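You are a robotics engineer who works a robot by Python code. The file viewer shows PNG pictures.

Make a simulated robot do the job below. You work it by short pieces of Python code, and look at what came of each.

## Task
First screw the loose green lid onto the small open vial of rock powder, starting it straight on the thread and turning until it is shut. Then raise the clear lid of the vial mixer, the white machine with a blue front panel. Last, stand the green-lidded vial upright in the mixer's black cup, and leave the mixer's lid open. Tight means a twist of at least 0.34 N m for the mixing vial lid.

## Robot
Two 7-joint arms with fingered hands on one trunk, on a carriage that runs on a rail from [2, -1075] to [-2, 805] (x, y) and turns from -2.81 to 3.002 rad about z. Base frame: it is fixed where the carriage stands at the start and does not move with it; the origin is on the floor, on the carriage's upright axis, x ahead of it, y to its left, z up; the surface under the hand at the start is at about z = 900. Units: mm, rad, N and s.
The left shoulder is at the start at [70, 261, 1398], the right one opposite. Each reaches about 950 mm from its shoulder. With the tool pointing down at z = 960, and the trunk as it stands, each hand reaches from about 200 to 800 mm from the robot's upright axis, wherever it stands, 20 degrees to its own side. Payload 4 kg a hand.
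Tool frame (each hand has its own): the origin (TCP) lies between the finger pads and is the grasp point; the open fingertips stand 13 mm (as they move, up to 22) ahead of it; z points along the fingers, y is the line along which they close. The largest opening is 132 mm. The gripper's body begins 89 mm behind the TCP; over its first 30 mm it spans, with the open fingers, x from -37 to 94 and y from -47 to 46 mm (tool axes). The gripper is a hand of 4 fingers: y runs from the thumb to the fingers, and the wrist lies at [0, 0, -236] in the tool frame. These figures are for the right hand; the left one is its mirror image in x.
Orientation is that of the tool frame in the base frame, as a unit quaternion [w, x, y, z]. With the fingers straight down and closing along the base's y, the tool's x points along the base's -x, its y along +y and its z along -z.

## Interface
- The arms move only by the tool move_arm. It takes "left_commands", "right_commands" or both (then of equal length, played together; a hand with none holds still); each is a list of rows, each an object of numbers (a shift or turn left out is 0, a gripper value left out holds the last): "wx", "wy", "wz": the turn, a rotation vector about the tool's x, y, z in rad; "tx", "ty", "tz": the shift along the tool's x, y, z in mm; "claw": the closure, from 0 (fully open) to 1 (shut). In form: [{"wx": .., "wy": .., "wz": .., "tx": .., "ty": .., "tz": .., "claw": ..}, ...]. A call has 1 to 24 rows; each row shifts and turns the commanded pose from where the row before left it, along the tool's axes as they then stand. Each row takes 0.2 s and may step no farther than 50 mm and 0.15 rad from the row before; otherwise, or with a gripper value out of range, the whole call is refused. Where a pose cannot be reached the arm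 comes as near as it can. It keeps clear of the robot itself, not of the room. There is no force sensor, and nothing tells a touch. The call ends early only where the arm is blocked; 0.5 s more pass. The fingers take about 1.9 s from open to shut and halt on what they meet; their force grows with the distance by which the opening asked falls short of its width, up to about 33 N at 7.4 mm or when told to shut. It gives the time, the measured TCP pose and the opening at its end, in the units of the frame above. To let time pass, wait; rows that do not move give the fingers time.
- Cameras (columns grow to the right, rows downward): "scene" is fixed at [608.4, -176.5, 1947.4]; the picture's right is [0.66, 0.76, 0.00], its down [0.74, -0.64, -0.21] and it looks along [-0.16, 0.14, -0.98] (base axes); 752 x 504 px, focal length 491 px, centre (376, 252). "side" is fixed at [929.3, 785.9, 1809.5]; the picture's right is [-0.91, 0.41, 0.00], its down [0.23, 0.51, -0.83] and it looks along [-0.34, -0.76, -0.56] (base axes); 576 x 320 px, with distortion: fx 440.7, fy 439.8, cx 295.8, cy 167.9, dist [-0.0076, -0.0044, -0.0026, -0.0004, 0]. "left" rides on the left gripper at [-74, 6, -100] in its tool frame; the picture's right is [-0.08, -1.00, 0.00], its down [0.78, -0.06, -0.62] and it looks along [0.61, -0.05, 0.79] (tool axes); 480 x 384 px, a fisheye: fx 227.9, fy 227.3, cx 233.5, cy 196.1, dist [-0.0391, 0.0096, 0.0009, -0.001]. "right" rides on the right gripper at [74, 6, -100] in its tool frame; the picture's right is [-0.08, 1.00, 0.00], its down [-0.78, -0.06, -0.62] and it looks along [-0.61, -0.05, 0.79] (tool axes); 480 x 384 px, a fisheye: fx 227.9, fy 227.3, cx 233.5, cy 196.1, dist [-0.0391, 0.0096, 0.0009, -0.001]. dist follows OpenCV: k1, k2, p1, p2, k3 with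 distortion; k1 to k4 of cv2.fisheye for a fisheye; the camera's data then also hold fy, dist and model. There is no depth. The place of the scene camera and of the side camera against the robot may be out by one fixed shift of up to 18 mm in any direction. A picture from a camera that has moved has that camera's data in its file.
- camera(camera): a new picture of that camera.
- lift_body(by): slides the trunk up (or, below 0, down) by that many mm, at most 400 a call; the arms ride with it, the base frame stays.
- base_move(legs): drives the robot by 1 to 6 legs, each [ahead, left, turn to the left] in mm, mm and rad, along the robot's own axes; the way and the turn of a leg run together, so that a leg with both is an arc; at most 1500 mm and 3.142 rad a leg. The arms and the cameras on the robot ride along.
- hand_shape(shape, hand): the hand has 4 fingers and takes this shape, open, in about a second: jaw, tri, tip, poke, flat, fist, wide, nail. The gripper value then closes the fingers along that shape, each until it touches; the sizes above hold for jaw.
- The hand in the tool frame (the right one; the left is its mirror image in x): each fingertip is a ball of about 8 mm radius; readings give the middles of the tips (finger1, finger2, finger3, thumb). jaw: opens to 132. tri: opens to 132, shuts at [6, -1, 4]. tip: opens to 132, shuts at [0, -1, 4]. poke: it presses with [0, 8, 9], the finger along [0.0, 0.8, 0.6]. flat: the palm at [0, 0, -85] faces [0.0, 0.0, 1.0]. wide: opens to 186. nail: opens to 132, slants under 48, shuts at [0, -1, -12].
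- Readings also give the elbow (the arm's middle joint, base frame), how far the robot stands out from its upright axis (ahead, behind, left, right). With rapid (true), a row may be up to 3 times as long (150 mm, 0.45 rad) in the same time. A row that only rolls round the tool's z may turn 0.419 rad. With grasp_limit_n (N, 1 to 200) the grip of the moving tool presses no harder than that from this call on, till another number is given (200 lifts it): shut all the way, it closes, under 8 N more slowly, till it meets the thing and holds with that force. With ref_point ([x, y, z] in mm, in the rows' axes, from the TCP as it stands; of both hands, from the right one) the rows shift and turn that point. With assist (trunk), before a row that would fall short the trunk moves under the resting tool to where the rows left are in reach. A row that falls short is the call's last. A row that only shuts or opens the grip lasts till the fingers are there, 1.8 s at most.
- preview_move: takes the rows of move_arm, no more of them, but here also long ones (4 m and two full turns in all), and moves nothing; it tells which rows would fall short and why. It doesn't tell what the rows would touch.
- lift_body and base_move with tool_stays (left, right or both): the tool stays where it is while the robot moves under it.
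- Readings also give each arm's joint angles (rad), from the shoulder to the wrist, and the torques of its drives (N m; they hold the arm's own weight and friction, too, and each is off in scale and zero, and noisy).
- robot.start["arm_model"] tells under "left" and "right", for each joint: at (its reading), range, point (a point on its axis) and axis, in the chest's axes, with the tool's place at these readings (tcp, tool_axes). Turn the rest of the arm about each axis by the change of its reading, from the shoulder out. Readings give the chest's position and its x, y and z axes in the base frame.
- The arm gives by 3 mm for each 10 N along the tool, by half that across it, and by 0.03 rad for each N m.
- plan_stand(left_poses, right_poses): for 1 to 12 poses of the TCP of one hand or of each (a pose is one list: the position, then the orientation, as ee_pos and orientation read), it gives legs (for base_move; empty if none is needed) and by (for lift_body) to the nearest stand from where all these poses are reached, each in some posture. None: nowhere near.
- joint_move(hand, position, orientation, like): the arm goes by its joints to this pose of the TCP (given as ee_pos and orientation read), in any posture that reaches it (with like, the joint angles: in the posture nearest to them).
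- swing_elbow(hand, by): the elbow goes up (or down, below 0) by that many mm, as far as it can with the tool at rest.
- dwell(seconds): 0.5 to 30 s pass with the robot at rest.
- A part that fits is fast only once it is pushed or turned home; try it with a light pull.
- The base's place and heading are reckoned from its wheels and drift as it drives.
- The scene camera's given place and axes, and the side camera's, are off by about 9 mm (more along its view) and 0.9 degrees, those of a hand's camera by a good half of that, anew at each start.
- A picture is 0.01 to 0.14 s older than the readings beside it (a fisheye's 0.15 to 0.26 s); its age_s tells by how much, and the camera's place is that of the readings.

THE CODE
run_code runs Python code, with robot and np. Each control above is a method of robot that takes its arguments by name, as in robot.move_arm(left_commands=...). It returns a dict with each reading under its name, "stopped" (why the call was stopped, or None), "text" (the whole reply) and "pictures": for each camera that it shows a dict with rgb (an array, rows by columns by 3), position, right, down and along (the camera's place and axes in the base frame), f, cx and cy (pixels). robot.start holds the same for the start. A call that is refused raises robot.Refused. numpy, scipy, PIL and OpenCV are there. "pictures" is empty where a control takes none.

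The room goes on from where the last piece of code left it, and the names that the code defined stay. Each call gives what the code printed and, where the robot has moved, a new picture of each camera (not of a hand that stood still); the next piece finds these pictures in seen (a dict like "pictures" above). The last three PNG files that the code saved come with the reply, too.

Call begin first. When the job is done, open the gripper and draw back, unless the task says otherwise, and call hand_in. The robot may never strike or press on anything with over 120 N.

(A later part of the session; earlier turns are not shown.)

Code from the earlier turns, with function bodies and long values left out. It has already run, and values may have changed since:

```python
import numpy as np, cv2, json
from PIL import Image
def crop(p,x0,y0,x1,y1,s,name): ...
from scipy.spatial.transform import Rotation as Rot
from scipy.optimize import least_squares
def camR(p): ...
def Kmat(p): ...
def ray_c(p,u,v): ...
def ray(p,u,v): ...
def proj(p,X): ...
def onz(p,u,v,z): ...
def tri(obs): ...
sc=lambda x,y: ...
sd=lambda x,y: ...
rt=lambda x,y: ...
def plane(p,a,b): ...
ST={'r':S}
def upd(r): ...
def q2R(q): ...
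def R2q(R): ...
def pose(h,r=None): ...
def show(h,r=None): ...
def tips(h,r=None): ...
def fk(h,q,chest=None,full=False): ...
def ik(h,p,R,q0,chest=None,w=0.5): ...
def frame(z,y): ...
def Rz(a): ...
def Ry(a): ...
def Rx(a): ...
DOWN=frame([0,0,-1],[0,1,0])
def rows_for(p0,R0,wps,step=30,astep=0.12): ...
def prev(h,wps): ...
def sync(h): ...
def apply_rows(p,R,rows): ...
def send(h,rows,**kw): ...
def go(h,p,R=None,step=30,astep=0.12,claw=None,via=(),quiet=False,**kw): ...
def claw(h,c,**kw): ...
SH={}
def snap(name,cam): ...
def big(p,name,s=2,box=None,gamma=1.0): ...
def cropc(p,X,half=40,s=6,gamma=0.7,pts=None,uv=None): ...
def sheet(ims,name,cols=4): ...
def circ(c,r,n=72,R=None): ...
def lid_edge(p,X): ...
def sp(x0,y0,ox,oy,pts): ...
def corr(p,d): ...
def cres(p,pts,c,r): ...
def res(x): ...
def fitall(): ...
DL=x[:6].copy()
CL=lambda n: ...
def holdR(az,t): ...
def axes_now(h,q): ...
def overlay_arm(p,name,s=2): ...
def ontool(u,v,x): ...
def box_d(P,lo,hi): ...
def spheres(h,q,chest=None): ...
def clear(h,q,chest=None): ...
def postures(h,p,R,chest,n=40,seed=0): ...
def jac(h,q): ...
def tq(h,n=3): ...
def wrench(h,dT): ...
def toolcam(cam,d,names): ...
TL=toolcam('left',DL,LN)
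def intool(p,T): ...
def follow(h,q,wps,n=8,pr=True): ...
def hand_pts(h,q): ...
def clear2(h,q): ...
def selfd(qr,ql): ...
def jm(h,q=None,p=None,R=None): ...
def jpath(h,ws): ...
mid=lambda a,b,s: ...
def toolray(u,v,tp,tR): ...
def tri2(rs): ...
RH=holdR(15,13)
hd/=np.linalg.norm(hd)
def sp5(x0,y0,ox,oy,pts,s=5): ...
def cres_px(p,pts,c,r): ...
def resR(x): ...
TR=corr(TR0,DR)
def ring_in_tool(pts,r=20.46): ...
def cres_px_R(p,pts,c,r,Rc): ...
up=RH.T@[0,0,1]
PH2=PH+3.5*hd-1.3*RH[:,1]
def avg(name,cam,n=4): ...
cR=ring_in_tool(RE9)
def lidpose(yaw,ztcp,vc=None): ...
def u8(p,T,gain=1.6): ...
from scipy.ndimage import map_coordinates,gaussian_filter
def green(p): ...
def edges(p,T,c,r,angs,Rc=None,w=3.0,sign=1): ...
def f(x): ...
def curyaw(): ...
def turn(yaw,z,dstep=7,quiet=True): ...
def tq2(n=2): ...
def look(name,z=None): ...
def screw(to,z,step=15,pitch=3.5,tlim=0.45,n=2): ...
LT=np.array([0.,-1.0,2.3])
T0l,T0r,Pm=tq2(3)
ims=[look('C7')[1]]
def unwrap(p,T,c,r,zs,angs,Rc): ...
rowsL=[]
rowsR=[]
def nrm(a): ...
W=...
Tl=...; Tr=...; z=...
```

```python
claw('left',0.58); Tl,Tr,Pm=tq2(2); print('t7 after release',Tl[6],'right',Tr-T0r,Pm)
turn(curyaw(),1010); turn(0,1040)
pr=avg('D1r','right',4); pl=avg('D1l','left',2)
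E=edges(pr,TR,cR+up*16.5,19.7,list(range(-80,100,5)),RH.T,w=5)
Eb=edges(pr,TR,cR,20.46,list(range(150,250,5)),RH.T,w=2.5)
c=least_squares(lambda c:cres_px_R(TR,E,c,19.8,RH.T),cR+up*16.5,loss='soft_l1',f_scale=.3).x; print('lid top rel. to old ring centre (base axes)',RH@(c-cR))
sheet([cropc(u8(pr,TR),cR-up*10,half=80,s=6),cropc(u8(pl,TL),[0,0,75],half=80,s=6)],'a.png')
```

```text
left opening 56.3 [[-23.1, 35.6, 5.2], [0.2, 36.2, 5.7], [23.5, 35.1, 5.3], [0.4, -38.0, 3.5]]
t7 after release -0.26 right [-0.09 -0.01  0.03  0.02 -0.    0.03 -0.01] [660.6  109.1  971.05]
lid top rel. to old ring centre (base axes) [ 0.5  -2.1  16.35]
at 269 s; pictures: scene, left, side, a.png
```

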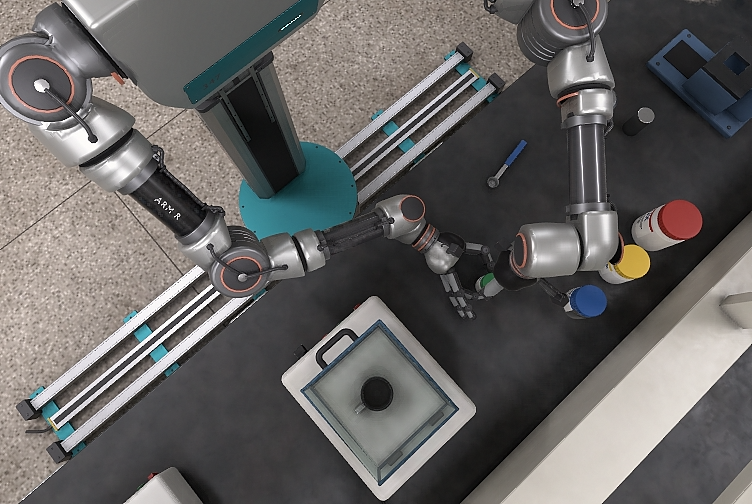

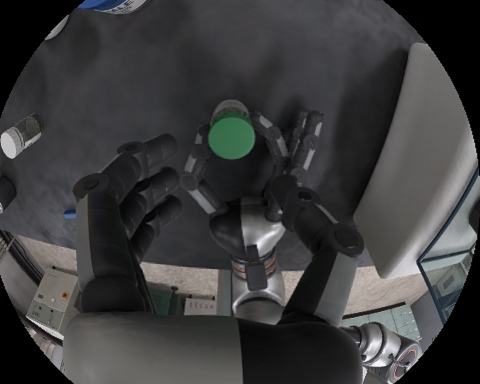

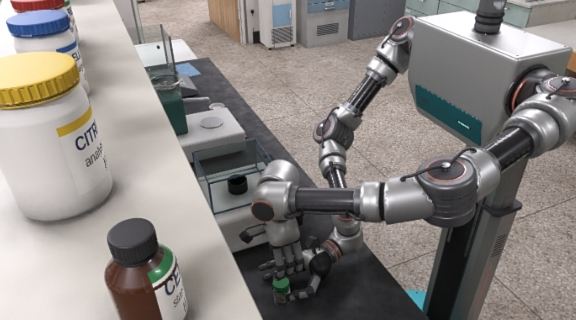

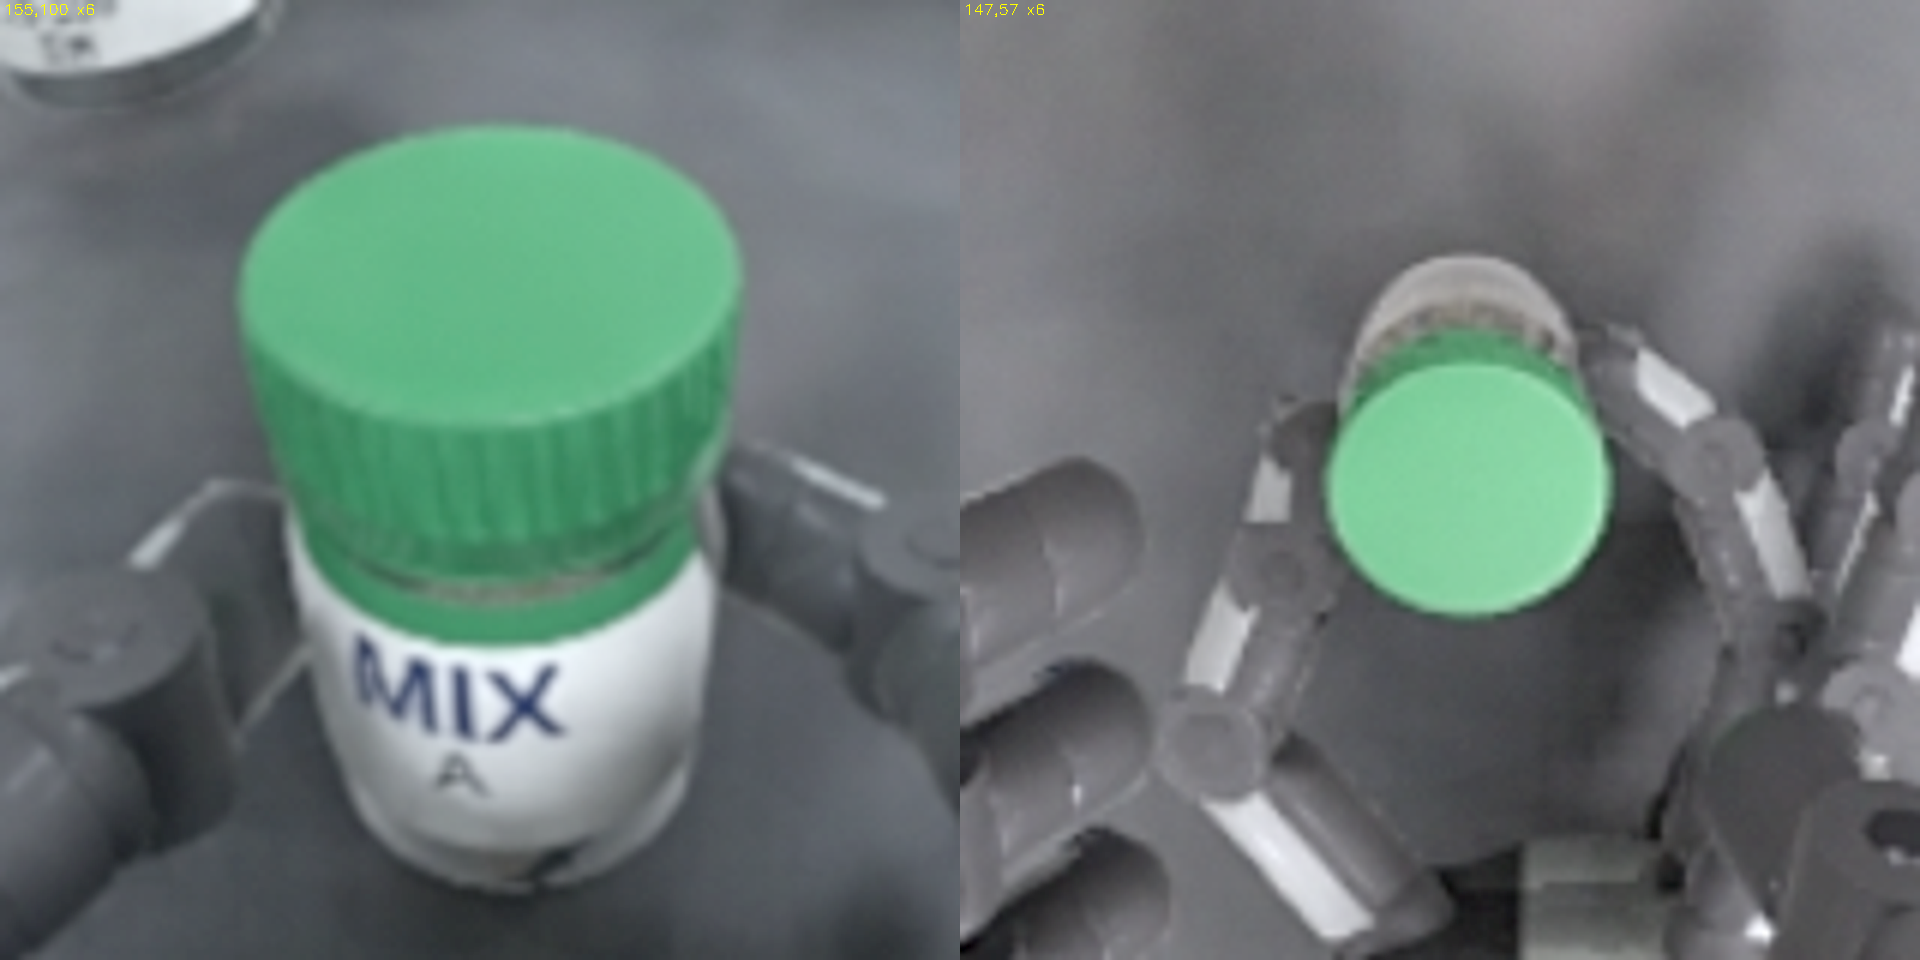

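```python
go('left',[560,330,1150],DOWN,via=[([658,106,1120],DOWN)])
claw('right',0.68,grasp_limit_n=10); claw('right',0.3)
go('right',PH2+[0,0,6],RH,step=6)
r=go('right',PH2-80*hd+[0,0,20],RH,step=15)
r=go('right',[570,70,1040],holdR(20,10),step=25)
r=upd(robot.hand_shape(shape='jaw',hand='right')); claw('right',0.7)
snap('D2r','right')
ql=np.array(ST['r']['left_joint angles'])
wps=[([470,20,1080],holdR(55,10)),([380,-150,1100],holdR(85,15)),([300,-380,1100],holdR(100,30))]
Qs=follow('right',np.array(ST['r']['right_joint angles']),wps,n=6)
print([min(clear2('right',q).values()) for q in Qs]); print(np.array(Qs).min(0),np.array(Qs).max(0))
prev('right',wps)
```

```text
left at [ 558.1  335.9 1152. ] err [-1.9  5.9  2. ] rot err deg [ 0.23 -0.23  0.23] open 56.1 q [1.63, 0.974, -1.67, 1.587, -1.543, 1.518, -0.956] chest z 1393.5
right opening 40.3 [[23.6, 81.0, 2.4], [0.3, 28.8, 5.7], [-22.9, 80.8, 3.4], [-0.9, -28.6, 3.1]]
right opening 91.7 [[23.1, 100.8, -11.1], [-0.5, 54.0, 5.1], [-23.0, 102.1, -12.0], [0.6, -56.3, 3.9]]
right at [655.5 107.7 941.7] err [-1.36 -0.93 -1.31] rot err deg [0.16 0.04 0.11] open 91.7 q [0.768, 0.054, -1.459, 1.318, 2.527, 0.997, 0.028] chest z 1394.1
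right at [577.5  87.2 958.7] err [-2.08 -0.72  1.69] rot err deg [ 0.12  0.2  -0.05] open 91.5 q [0.695, 0.176, -1.504, 1.632, 2.503, 1.183, -0.04] chest z 1397.4
right at [ 571.6   68.2 1041.9] err [ 1.6 -1.8  1.9] rot err deg [ 0.05 -0.02  0.19] open 91.5 q [0.782, 0.316, -1.482, 1.908, 2.595, 1.196, -0.15] chest z 1398.5
right opening 39.3 [[23.0, 26.5, 5.8], [-0.2, 27.5, 5.4], [-23.6, 26.6, 5.5], [0.6, -28.7, 4.3]]
[ 470.   20. 1080.] [ 0.98  0.75 -1.64  2.24  2.69  0.58 -0.1 ] 0.0 elb [ 313. -492. 1233.] off [0.18 0.08 0.98] {'table': 161, 'mixer': 73, 'hood': 98, 'shelf': 430}
[ 380. -150. 1100.] [ 0.99  1.3  -1.51  2.25  2.68 -0.46 -0.12] 0.0 elb [ 178. -612. 1329.] off [0.14 0.25 0.96] {'table': 192, 'mixer': 111, 'hood': 119, 'shelf': 418}
[ 300. -380. 1100.] [ 1.03  1.7  -1.47  2.05  2.57 -1.19 -0.27] 0.0 elb [  58. -634. 1410.] off [0.18 0.52 0.83] {'table': 226, 'mixer': 230, 'hood': 245, 'shelf': 430}
[65, 60, 50, 44, 42, 45, 35, 14, 5, 9, 12, 22, 33, 44, 57, 70, 84, 108]
[ 0.81  0.4  -1.67  1.99  2.57 -1.19 -0.27] [ 1.04  1.7  -1.47  2.31  2.69  1.12 -0.04]
every row is in reach
right fingertips at the last pose, as now bent (base frame): [[321.0, -357.0, 1116.0], [323.0, -369.0, 1096.0], [325.0, -380.0, 1076.0], [267.0, -379.0, 1096.0]]
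at 282 s; pictures: scene, right, left, side
```

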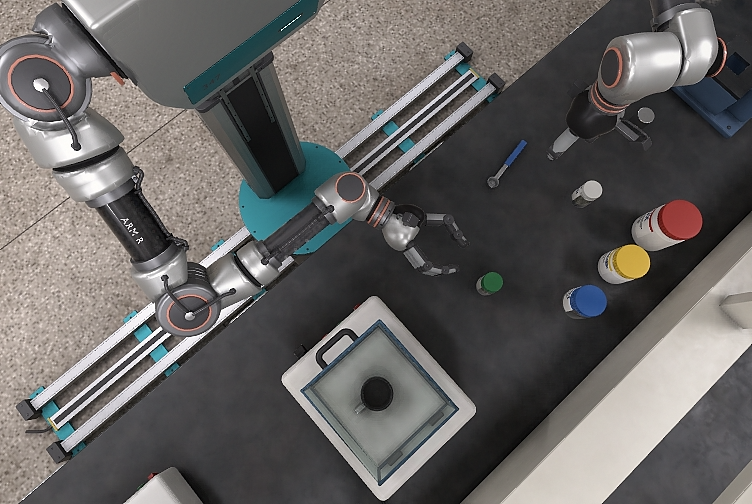

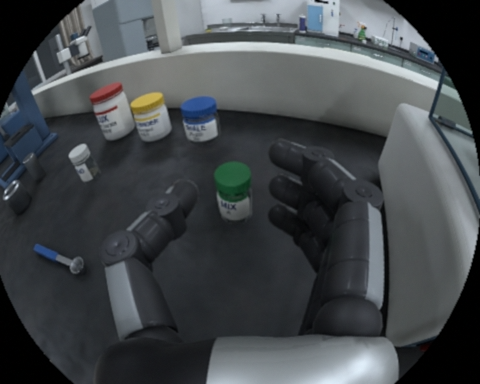

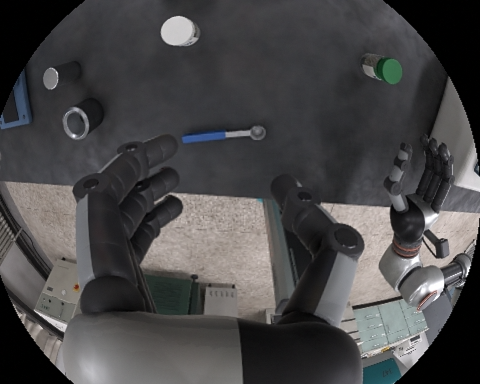

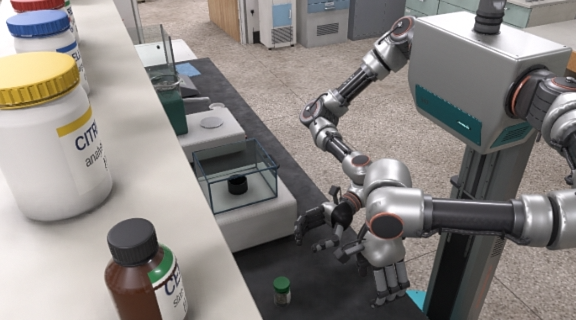

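```python
wps=[([500,60,1080],holdR(40,10)),([420,0,1110],holdR(65,12)),([340,-160,1120],holdR(88,18)),([280,-420,1100],holdR(100,35))]
Qs=follow('right',np.array(ST['r']['right_joint angles']),wps,n=6)
cl=[min(clear2('right',q).values()) for q in Qs]; print(cl)
if min(cl)>30:
    for i,(p_,R_) in enumerate(wps):
        r=go('right',p_,R_,astep=0.1); print(clear2('right',r['right_joint angles']))
        if r['stopped']: break
```

```text
[ 500.   60. 1080.] [ 0.89  0.53 -1.57  2.18  2.72  0.95 -0.19] 0.0 elb [ 332. -423. 1188.] off [ 0.25 -0.03  0.97] {'table': 161, 'mixer': 89, 'hood': 121, 'shelf': 420}
[ 420.    0. 1110.] [ 1.12  0.88 -1.72  2.37  2.82  0.42 -0.17] 0.0 elb [ 304. -527. 1279.] off [0.24 0.11 0.96] {'table': 195, 'mixer': 116, 'hood': 124, 'shelf': 436}
[ 340. -160. 1120.] [ 1.42  1.38 -1.94  2.38  2.69 -0.45 -0.11] 0.0 elb [ 165. -621. 1373.] off [0.12 0.3  0.95] {'table': 219, 'mixer': 153, 'hood': 153, 'shelf': 440}
[ 280. -420. 1100.] [ 1.47  1.81 -1.83  2.07  2.42 -1.3  -0.21] 0.0 elb [  12. -630. 1396.] off [0.11 0.59 0.8 ] {'table': 239, 'mixer': 269, 'hood': 284, 'shelf': 454}
[70, 71, 72, 72, 71, 71, 66, 64, 63, 60, 58, 56, 40, 31, 36, 44, 54, 66, 73, 80, 89, 98, 118, 148]
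right at [ 499.1   56.4 1078.4] err [-0.9 -3.6 -1.6] rot err deg [-0.16 -0.04 -0.13] open 39.7 q [0.894, 0.541, -1.571, 2.182, 2.716, 0.949, -0.185] chest z 1398.3
{'table': 142, 'mixer': 69, 'hood': 100, 'shelf': 329}
right at [ 421.4   -2.7 1108.3] err [ 1.4 -2.7 -1.7] rot err deg [0.02 0.06 0.14] open 39.7 q [1.171, 0.871, -1.787, 2.375, 2.731, 0.44, -0.068] chest z 1397.7
{'table': 172, 'mixer': 52, 'hood': 74, 'shelf': 356}
right at [ 340.9 -160.1 1120.6] err [ 0.9 -0.1  0.6] rot err deg [ 0.35 -0.07 -0.25] open 39.7 q [1.196, 1.401, -1.707, 2.386, 2.606, -0.459, -0.035] chest z 1400.2
{'table': 186, 'mixer': 65, 'hood': 88, 'shelf': 417}
right at [ 279.9 -419.  1099.4] err [-0.1  1.  -0.6] rot err deg [ 0.09  0.07 -0.28] open 39.7 q [1.237, 1.799, -1.625, 2.07, 2.473, -1.269, -0.244] chest z 1393.0
{'table': 167, 'mixer': 150, 'hood': 175, 'shelf': 453}
at 289 s; pictures: scene, right, side
```

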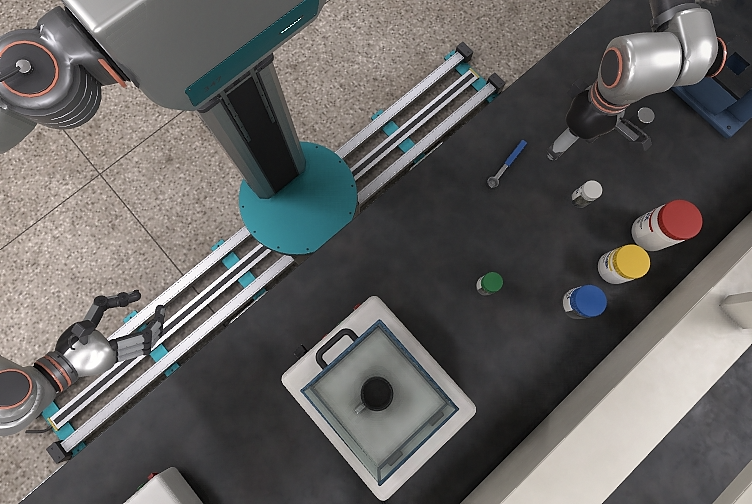

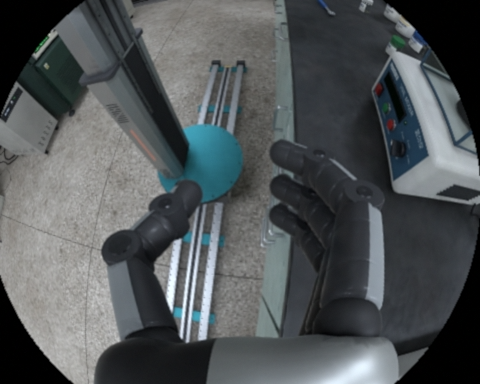

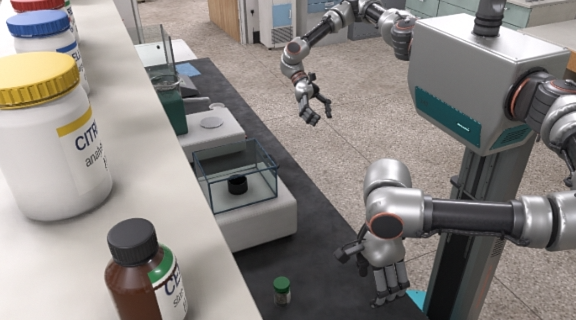

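```python
def pitchR(phi,az=0):
    c,s=np.cos(np.radians(phi)),np.sin(np.radians(phi)); return Rz(az)@frame([c,0,-s],[s,0,c])
HG=np.array([754,-207,1047.]); BAR=np.array([546,-207,1110.])
def bar(th): return HG+Ry(th)@(BAR-HG)
ql=np.array(ST['r']['left_joint angles'])
for dy in(-180,-250):
    ch=[0,dy,1398]; print('dy',dy)
    q,e=ik('left',np.array([560,330+dy,1250.]),DOWN,ql,ch)
    seq=[([540,200+dy,1280],pitchR(90)),([480,-207,1250],pitchR(60)),([490,-207,1140],pitchR(30))]+[(bar(t),pitchR(30+max(0,t-70)*0.5)) for t in(0,30,60,80,95)]+[([600,-150,1300],pitchR(50)),([560,50,1250],pitchR(90)),([658,107,972],Rz(180)@DOWN),([658,-207,1120],Rz(180)@DOWN)]
    p0,R0=fk('left',q,ch)
    for p1,R1 in seq:
        p1=np.array(p1,float); rv=Rot.from_matrix(R0.T@R1).as_rotvec()
        if rv[2]>1.5 and p1[2]<1000: rv=rv-2*np.pi*rv/np.linalg.norm(rv)
        for s in np.linspace(0,1,7)[1:]: q,e=ik('left',p0+(p1-p0)*s,R0@Rot.from_rotvec(rv*s).as_matrix(),q,ch)
        print('  ',p1.round(),q,round(e,1),fk('left',q,ch,True)[2][3].round(),clear('left',q,ch)); p0,R0=p1,R1
```

```text
dy -180
   [ 540.   20. 1280.] [ 1.77  0.7  -1.53  1.6  -1.41  1.73 -2.23] 0.0 [ 368.  298. 1459.] {'table': 465, 'mixer': 342, 'hood': 254, 'shelf': 186}
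   [ 480. -207. 1250.] [ 1.82  0.18 -1.57  1.88 -1.84  1.6  -1.44] 0.0 [ 431.  116. 1491.] {'table': 425, 'mixer': 287, 'hood': 202, 'shelf': 315}
   [ 490. -207. 1140.] [ 1.69 -0.05 -1.94  2.06 -2.51  1.79 -0.96] 0.0 [ 440.   34. 1431.] {'table': 265, 'mixer': 158, 'hood': 125, 'shelf': 309}
   [ 546. -207. 1110.] [ 1.66 -0.01 -2.    1.92 -2.59  1.63 -1.02] 0.0 [ 442.   50. 1418.] {'table': 235, 'mixer': 103, 'hood': 63, 'shelf': 308}
   [ 605. -207. 1206.] [ 1.82  0.09 -1.89  1.84 -2.44  1.49 -1.22] 0.0 [ 434.   85. 1482.] {'table': 331, 'mixer': 182, 'hood': 84, 'shelf': 295}
   [ 705. -207. 1259.] [ 1.86  0.12 -1.84  1.54 -2.36  1.27 -1.49] 0.0 [ 431.   97. 1496.] {'table': 384, 'mixer': 235, 'hood': 130, 'shelf': 192}
   [ 780. -207. 1263.] [ 1.8   0.08 -1.8   1.18 -2.21  1.1  -1.79] 0.0 [ 436.   80. 1475.] {'table': 398, 'mixer': 249, 'hood': 144, 'shelf': 110}
   [ 835. -207. 1249.] [ 1.7  -0.03 -1.71  0.75 -2.03  1.01 -2.17] 0.0 [ 439.   39. 1442.] {'table': 398, 'mixer': 249, 'hood': 144, 'shelf': 44}
   [ 600. -150. 1300.] [ 1.95  0.34 -1.69  1.76 -1.91  1.41 -1.68] 0.0 [ 407.  176. 1530.] {'table': 462, 'mixer': 313, 'hood': 208, 'shelf': 266}
   [ 560.   50. 1250.] [ 1.82  0.75 -1.7   1.56 -1.39  1.62 -2.33] 0.0 [ 356.  312. 1466.] {'table': 443, 'mixer': 324, 'hood': 245, 'shelf': 170}
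   [658. 107. 972.] [ 1.43  0.57 -1.92  0.99 -1.43  1.15  1.98] 0.0 [ 394.  259. 1341.] {'table': 165, 'mixer': 168, 'hood': 185, 'shelf': 137}
   [ 658. -207. 1120.] [ 1.61 -0.03 -1.85  0.75 -1.34  1.41  2.32] 0.0 [ 442.   41. 1402.] {'table': 313, 'mixer': 164, 'hood': 59, 'shelf': 75}
dy -250
   [ 540.  -50. 1280.] [ 1.77  0.7  -1.53  1.6  -1.41  1.73 -2.23] 0.0 [ 368.  228. 1459.] {'table': 465, 'mixer': 327, 'hood': 229, 'shelf': 186}
   [ 480. -207. 1250.] [ 1.81  0.38 -1.56  2.04 -1.85  1.61 -1.49] 0.0 [ 418.  119. 1483.] {'table': 425, 'mixer': 287, 'hood': 202, 'shelf': 328}
   [ 490. -207. 1140.] [ 1.64  0.17 -1.93  2.25 -2.63  1.83 -1.03] 0.0 [ 442.   47. 1411.] {'table': 265, 'mixer': 158, 'hood': 125, 'shelf': 310}
   [ 546. -207. 1110.] [ 1.62  0.21 -1.98  2.09 -2.71  1.65 -1.09] 0.0 [ 440.   62. 1402.] {'table': 235, 'mixer': 103, 'hood': 63, 'shelf': 311}
   [ 605. -207. 1206.] [ 1.79  0.3  -1.86  2.   -2.51  1.5  -1.28] 0.0 [ 428.   93. 1469.] {'table': 331, 'mixer': 182, 'hood': 84, 'shelf': 295}
   [ 705. -207. 1259.] [ 1.84  0.32 -1.82  1.69 -2.41  1.26 -1.53] 0.0 [ 422.   99. 1487.] {'table': 384, 'mixer': 235, 'hood': 130, 'shelf': 192}
   [ 780. -207. 1263.] [ 1.8   0.26 -1.78  1.34 -2.25  1.09 -1.81] 0.0 [ 430.   78. 1474.] {'table': 398, 'mixer': 249, 'hood': 144, 'shelf': 110}
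   [ 835. -207. 1249.] [ 1.71  0.16 -1.71  0.95 -2.04  1.01 -2.16] 0.0 [ 440.   39. 1447.] {'table': 398, 'mixer': 249, 'hood': 144, 'shelf': 44}
   [ 600. -150. 1300.] [ 1.96  0.53 -1.7   1.87 -1.92  1.38 -1.75] 0.0 [ 383.  173. 1521.] {'table': 462, 'mixer': 313, 'hood': 208, 'shelf': 266}
   [ 560.   50. 1250.] [ 1.85  0.89 -1.74  1.56 -1.4   1.62 -2.48] 0.0 [ 321.  280. 1464.] {'table': 443, 'mixer': 324, 'hood': 245, 'shelf': 176}
   [658. 107. 972.] [ 1.43  0.67 -1.95  0.96 -1.38  1.13  1.84] 0.0 [ 376.  219. 1344.] {'table': 165, 'mixer': 168, 'hood': 185, 'shelf': 143}
   [ 658. -207. 1120.] [ 1.64  0.15 -1.89  0.94 -1.33  1.37  2.32] 0.0 [ 442.   39. 1416.] {'table': 313, 'mixer': 164, 'hood': 59, 'shelf': 75}
at 289 s; pictures: none, as the robot has not moved
```

```python
go('left',[540,350,1270],DOWN,claw=0.0)
r=upd(robot.base_move(legs=[[0,-230,0]])); print(r['text'])
sync('left'); sync('right')
```

```text
left at [ 537.3  352.4 1272.6] err [-2.7  2.4  2.6] rot err deg [ 0.23 -0.23  0.23] open 131.8 q [1.799, 1.018, -1.571, 1.602, -1.449, 1.759, -0.97] chest z 1393.0
time_s: 292.6
left_ee_pos: [536.1, 119.3, 1272.9]
left_orientation: [0.002, -0.002, 1.0, 0.002]
left_opening: 131.8
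left_shape: jaw
left_fingertips: [[-23.2, 74.4, 4.4], [-0.9, 76.0, 5.7], [23.1, 74.7, 6.2], [-0.2, -76.1, 3.8]]
left_joint angles: [1.799, 1.018, -1.571, 1.602, -1.449, 1.761, -0.97]
left_joint torques: [16.97, -0.61, 7.87, -1.97, 0.41, 0.18, -0.24]
left_elbow: [284.8, 329.1, 1442.0]
right_ee_pos: [278.9, -653.2, 1099.8]
right_orientation: [-0.354, 0.571, 0.678, 0.298]
right_opening: 39.7
right_shape: jaw
right_fingertips: [[22.5, 27.3, 5.0], [-0.4, 28.5, 5.2], [-23.4, 27.6, 4.8], [0.6, -28.7, 4.3]]
right_joint angles: [1.237, 1.798, -1.625, 2.068, 2.473, -1.271, -0.244]
right_joint torques: [4.83, 5.11, 8.65, 1.36, 0.3, -0.04, -0.01]
right_elbow: [23.8, -865.5, 1405.9]
trunk travel left (down, up): [-870.0, 70.0]
robot x, y, heading: [-1.1, -230.8, 0.005]
stands out: [636.0, 218.0, 1248.0, 1052.0]
chest position: [-0.3, -232.8, 1392.7]
chest axes: [[1.0, -0.0002, 0.0004], [0.0002, 1.0, 0.0002], [-0.0004, -0.0002, 1.0]]
at 293 s; pictures: scene, right, left, side
```

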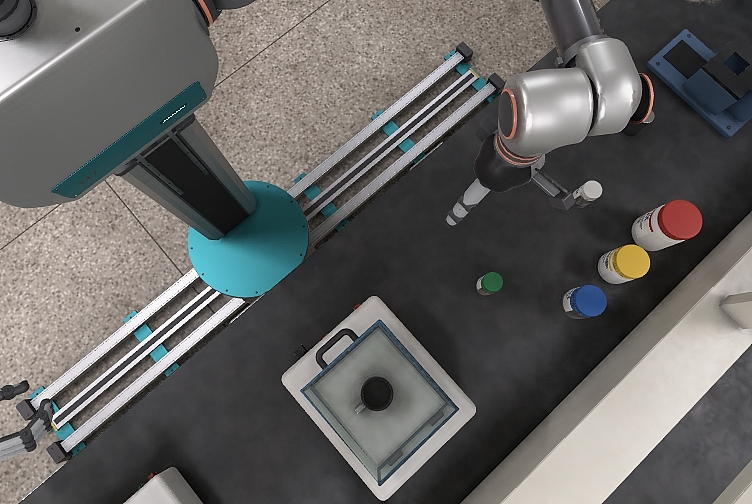

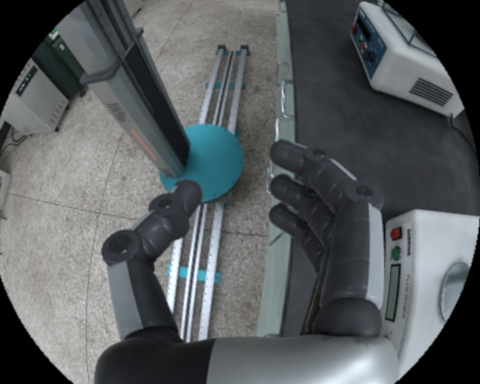

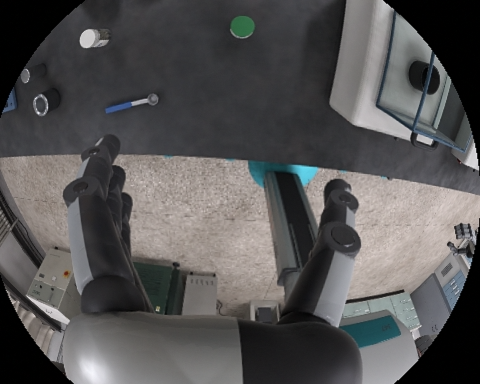

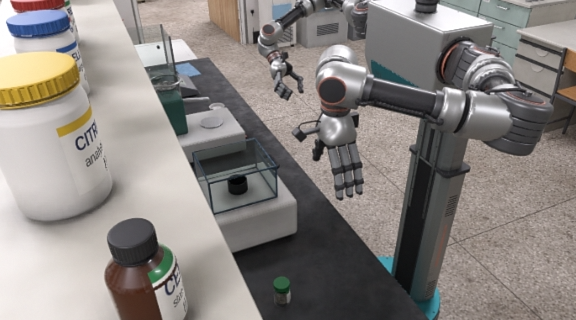

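```python
views=[('M0',[620,30,1120],Rz(90)@DOWN,[([600,60,1200],Rz(45)@DOWN)]),('M1',[560,-30,1110],Rz(90)@DOWN,[]),('M2',[680,-150,1210],Rz(110)@DOWN,[([580,-30,1220],Rz(90)@DOWN)]),('M3',[580,-207,1210],Rz(180)@DOWN,[]),('M4',[520,-260,1210],Rz(180)@DOWN,[])]
for nm,pp,R,via in views:
    r=go('left',pp,R,via=via)
    if r['stopped']: break
    robot.dwell(seconds=0.5); snap(nm,'left')
up2=lambda p,s=2,g=0.8:(255*(np.array(Image.fromarray(p['rgb'].astype(np.uint8)).resize((480*s,384*s),Image.BICUBIC))/255.)**g).astype(np.uint8)
sheet([up2(SH[n]) for n in ['M0','M1','M2','M3']],'a.png',2); big(SH['M4'],'b.png',2)
```

```text
left at [ 622.3   30.4 1119.3] err [ 2.3  0.4 -0.7] rot err deg [ 0.08  0.08 -0.16] open 131.8 q [1.576, 0.71, -1.686, 1.326, -1.541, 1.468, 0.614] chest z 1392.3
left at [ 558.6  -29.9 1112. ] err [-1.4  0.1  2. ] rot err deg [ 0.32 -0.   -0.24] open 131.8 q [1.567, 0.702, -1.688, 1.578, -1.578, 1.454, 0.874] chest z 1392.3
left at [ 681.  -149.2 1210.6] err [1.  0.8 0.6] rot err deg [-0.06  0.32  0.36] open 131.8 q [1.674, 0.216, -1.618, 0.869, -1.473, 1.62, 1.005] chest z 1392.7
left at [ 580.7 -207.8 1210.4] err [ 0.7 -0.8  0.4] rot err deg [ 0.11 -0.23 -0.11] open 131.8 q [1.726, 0.255, -1.663, 1.283, -1.417, 1.562, 2.59] chest z 1390.9
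left at [ 519.9 -260.6 1208.9] err [-0.1 -0.6 -1.1] rot err deg [ 0.34 -0.23 -0.23] open 131.8 q [1.726, 0.175, -1.656, 1.408, -1.415, 1.539, 2.793] chest z 1397.1
at 305 s; pictures: scene, left, side, a.png, b.png
```

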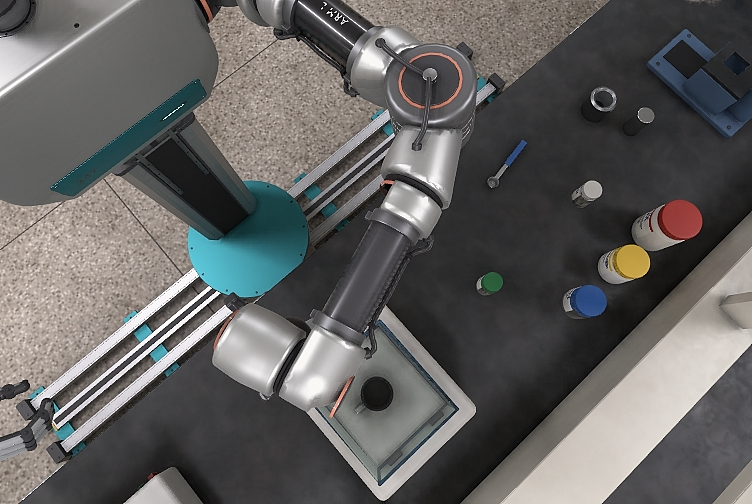

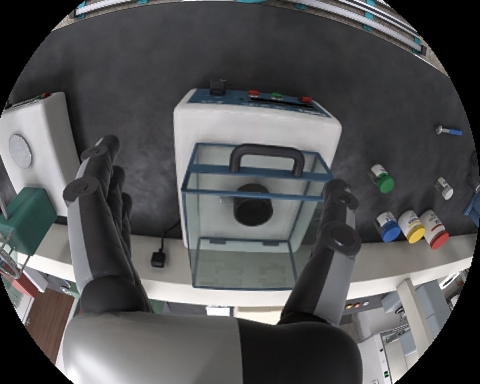

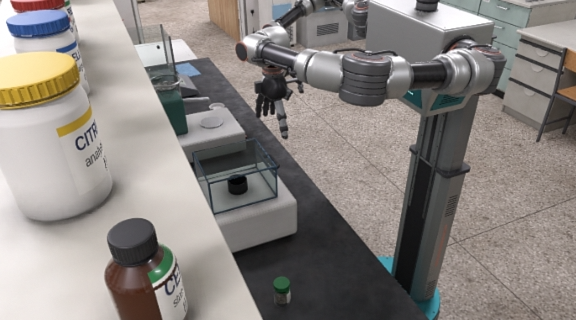

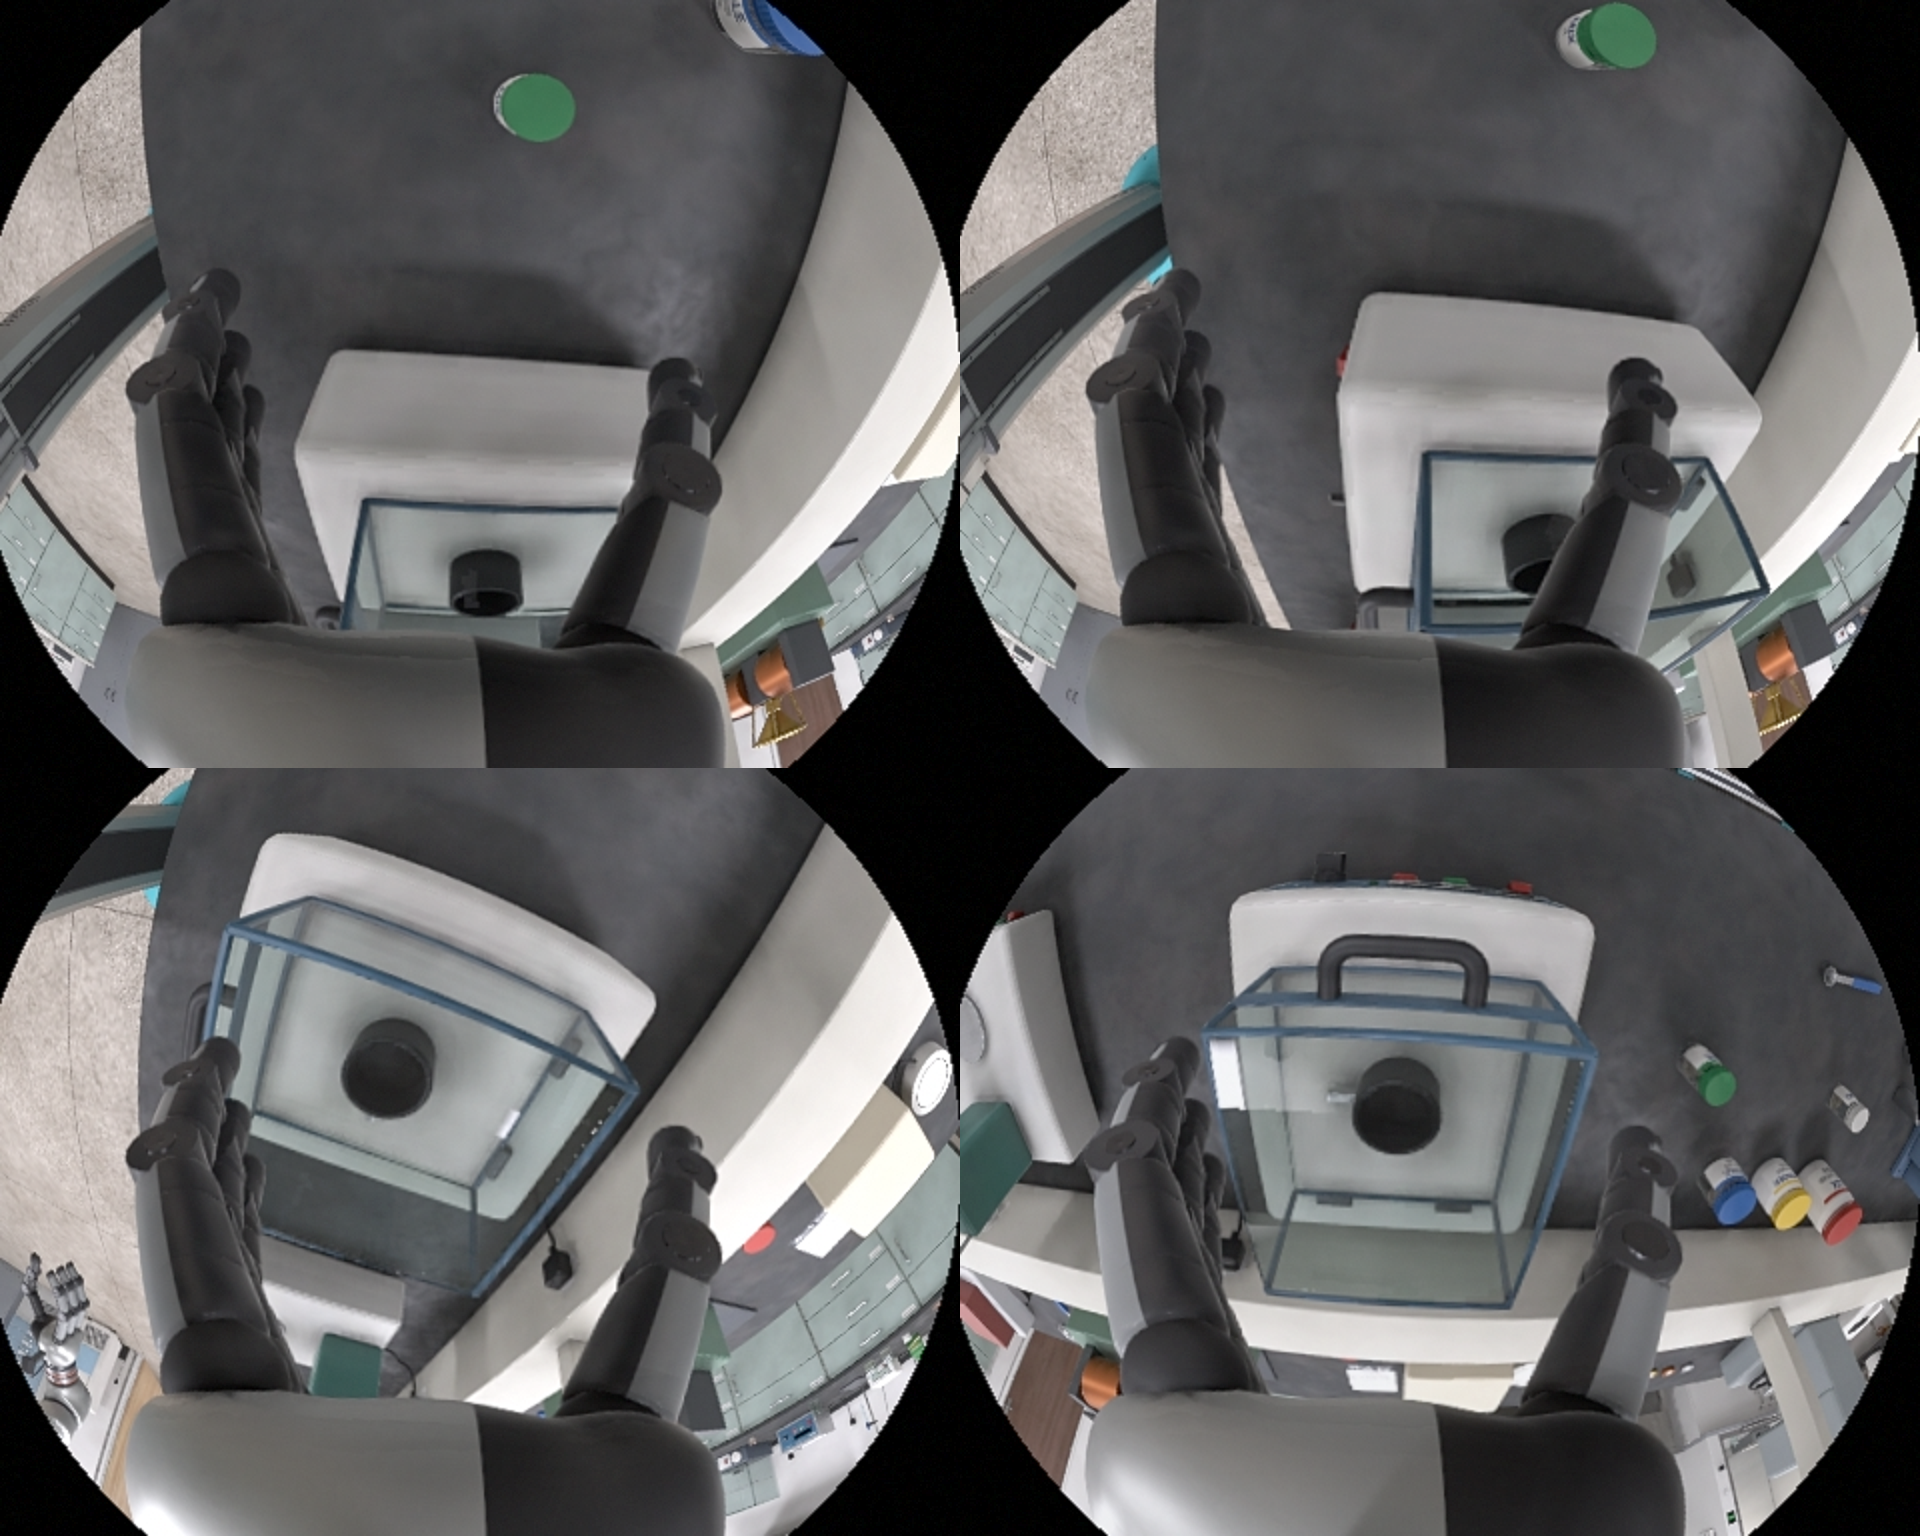

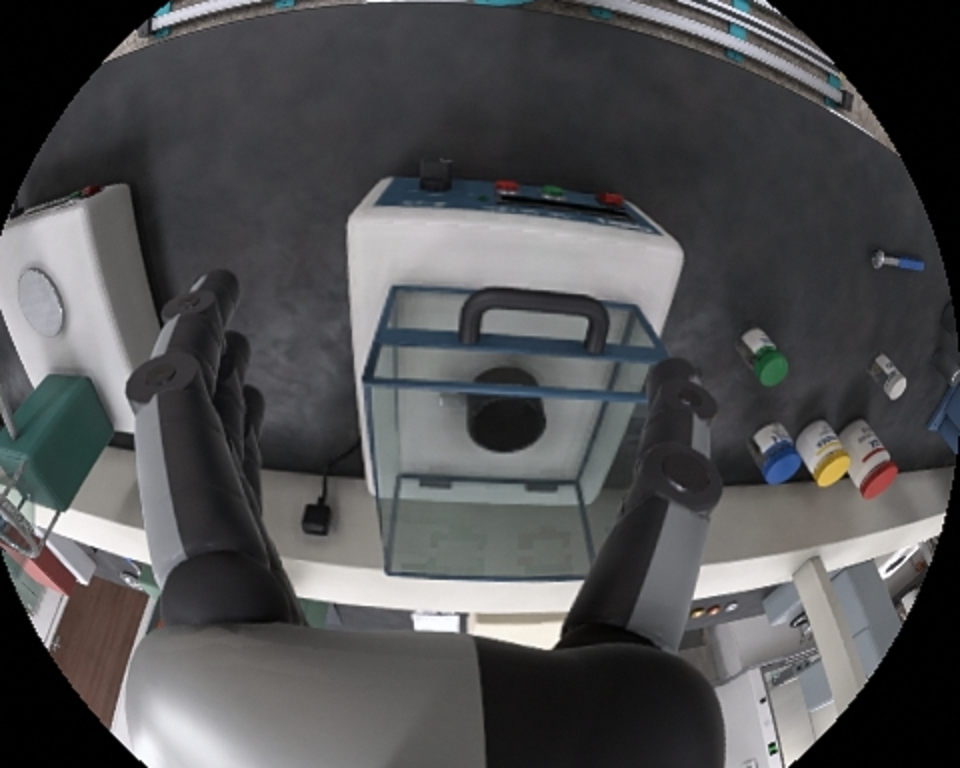

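```python
def CM(n):
    p=SH[n]; tp,tR=p['tool']; a=corr(p,DL); q=dict(a)
    q['position']=(a['position']+tp+tR@TL['position'])/2
    Rm=Rot.from_matrix(np.array([camR(a),tR@camR(TL)])).mean().as_matrix(); q['right'],q['down'],q['along']=Rm.T; return q
off={'M0':(0,0),'M1':(960,0),'M2':(0,768),'M3':(960,768),'M4':(0,0)}
o=lambda n,x,y:(CM(n),(x-off[n][0]+.5)/2-.5,(y-off[n][1]+.5)/2-.5)
for nm,ob in {
'topFL':[o('M1',1416,630),o('M2',229,928),o('M3',1594,1051)],
'topFR':[o('M3',1204,1031),o('M4',366,380)],
'topBL':[o('M1',1766,591),o('M2',636,1087),o('M3',1508,1305)],
'topBR':[o('M2',473,1294),o('M3',1267,1291),o('M4',387,574)],
'botFL':[o('M0',366,502),o('M1',1427,456),o('M2',309,898),o('M3',1543,984),o('M4',635,307)],
'botBL':[o('M1',1706,459),o('M2',585,1012),o('M3',1496,1202),o('M4',577,482)],
'botBR':[o('M2',473,1188),o('M3',1296,1191),o('M4',401,478)],
'hingeL':[o('M2',566,1057),o('M3',1453,1207),o('M4',541,487)],
'hingeR':[o('M2',499,1163),o('M3',1335,1200),o('M4',435,483)],
'cup top':[o('M0',487,596),o('M2',386,1076),o('M3',1396,1113),o('M4',507,418)],
'legL root':[o('M3',1473,1003),o('M4',594,348),o('M2',228,996)],
'legR root':[o('M3',1330,993),o('M4',469,337)],
'bar mid':[o('M3',1404,947),o('M4',536,299)],
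'vial':[o('M0',539,107),o('M1',1622,35),o('M3',1718,1089),o('M4',771,368)]}.items():
    print(nm,*tri(ob))
r=go('left',[470,-207,1190],pitchR(40),via=[([520,-200,1250],Rz(90)@DOWN),([520,-200,1250],Rz(0)@DOWN),([500,-207,1250],pitchR(90)),([470,-207,1230],pitchR(55))],astep=0.14)
robot.dwell(seconds=0.5); big(snap('M5','left'),'a.png',3,gamma=0.8)
```

```text
topFL [ 569.91 -131.26 1147.08] [2.55 2.08 0.8 ]
topFR [ 571.82 -300.01 1145.26] [0.62 0.62]
topBL [ 759.96 -130.6  1147.48] [1.34 2.17 1.27]
topBR [ 759.94 -299.07 1146.97] [0.09 0.14 0.07]
botFL [ 572.03 -130.5  1044.27] [1.38 1.19 0.83 1.54 1.76]
botBL [ 759.81 -129.9  1043.67] [0.81 1.34 1.07 0.98]
botBR [ 759.76 -297.06 1044.5 ] [0.34 1.16 0.92]
hingeL [ 766.87 -164.57 1043.59] [0.11 0.35 0.24]
hingeR [ 767.18 -265.03 1043.35] [0.52 0.28 0.37]
cup top [ 661.21 -215.11 1067.82] [1.5  0.85 0.41 2.02]
legL root [ 565.89 -180.03 1111.65] [1.92 0.7  2.35]
legR root [ 568.37 -249.9  1105.77] [0.1 0.1]
bar mid [ 545.   -215.55 1099.67] [0.08 0.08]
vial [661.57 107.22 964.84] [0.51 0.41 2.16 2.47]
left at [ 470.7 -205.6 1191. ] err [0.7 1.4 1. ] rot err deg [ 0.04 -0.12  0.11] open 131.8 q [1.742, 0.194, -1.749, 2.231, -2.307, 1.759, -1.114] chest z 1397.6
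at 315 s; pictures: scene, left, side, a.png
```

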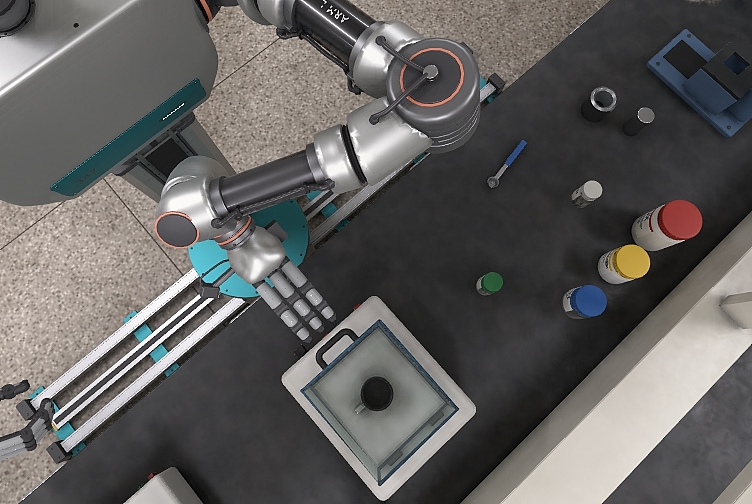

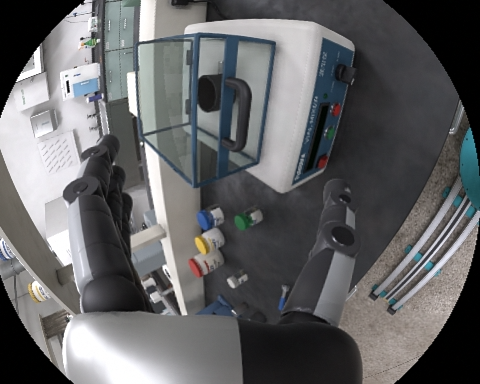

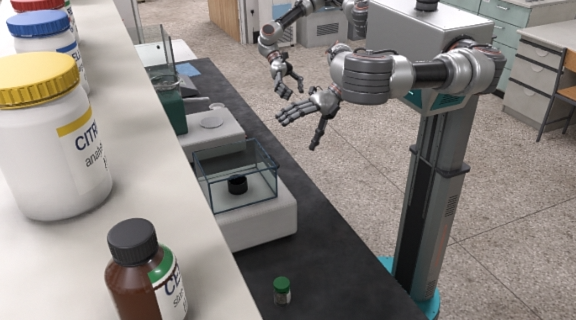

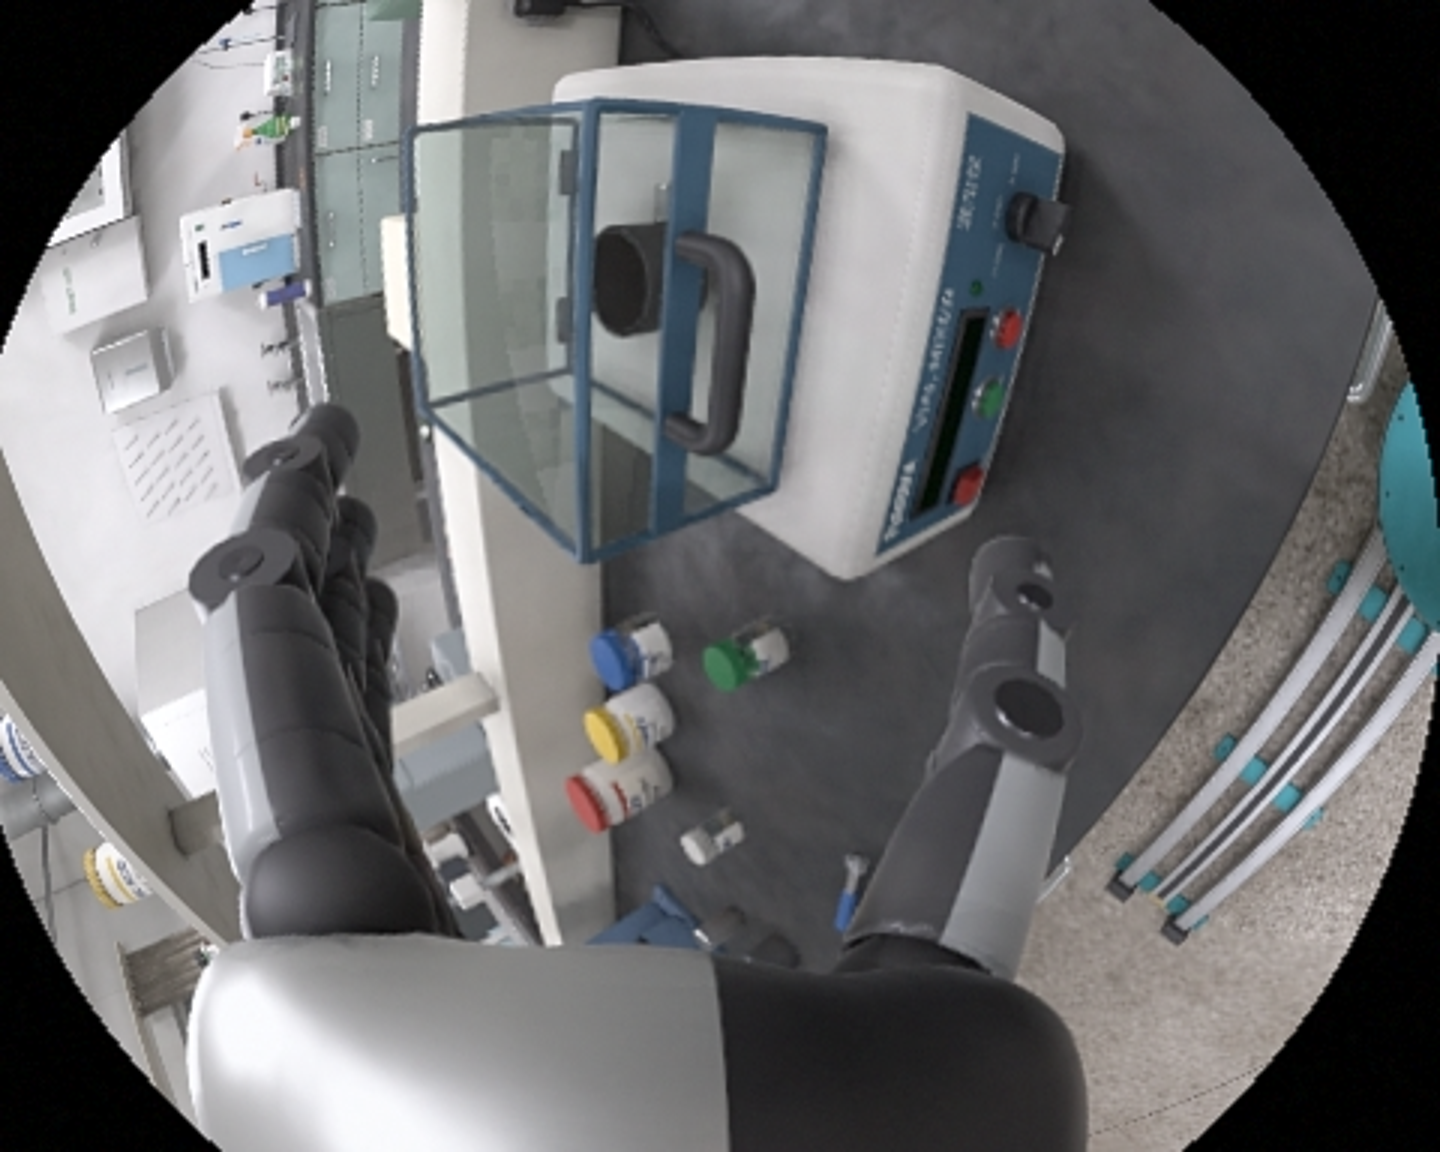

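```python
r=go('left',[660,-200,1260],pitchR(15),via=[([520,-207,1250],pitchR(30))]); robot.dwell(seconds=0.5); snap('M6','left')
r=go('left',[680,-200,1340],pitchR(25)); robot.dwell(seconds=0.5); snap('M7','left')
r=go('left',[497,-215,1132],pitchR(30),via=[([500,-207,1260],pitchR(35)),([470,-215,1170],pitchR(32))],claw=0.6); robot.dwell(seconds=0.5); snap('M8','left')
sheet([up2(SH[n]) for n in ['M6','M7']],'a.png',2); big(SH['M8'],'b.png',3,gamma=0.8)
```

```text
left at [ 663.2 -199.6 1257.4] err [ 3.2  0.4 -2.6] rot err deg [ 0.05  0.11 -0.06] open 131.8 q [1.831, 0.26, -1.906, 1.929, -2.731, 1.511, -1.244] chest z 1398.7
left at [ 683.7 -200.2 1340.5] err [ 3.7 -0.2  0.5] rot err deg [-0.18  0.36 -0.02] open 131.8 q [1.969, 0.316, -1.768, 1.765, -2.358, 1.347, -1.524] chest z 1398.7
left at [ 498.4 -215.8 1131. ] err [ 1.4 -0.8 -1. ] rot err deg [-0.04  0.09  0.07] open 52.3 q [1.777, -0.007, -2.073, 2.136, -2.508, 1.705, -0.836] chest z 1401.0
at 323 s; pictures: scene, left, side, a.png, b.png
```

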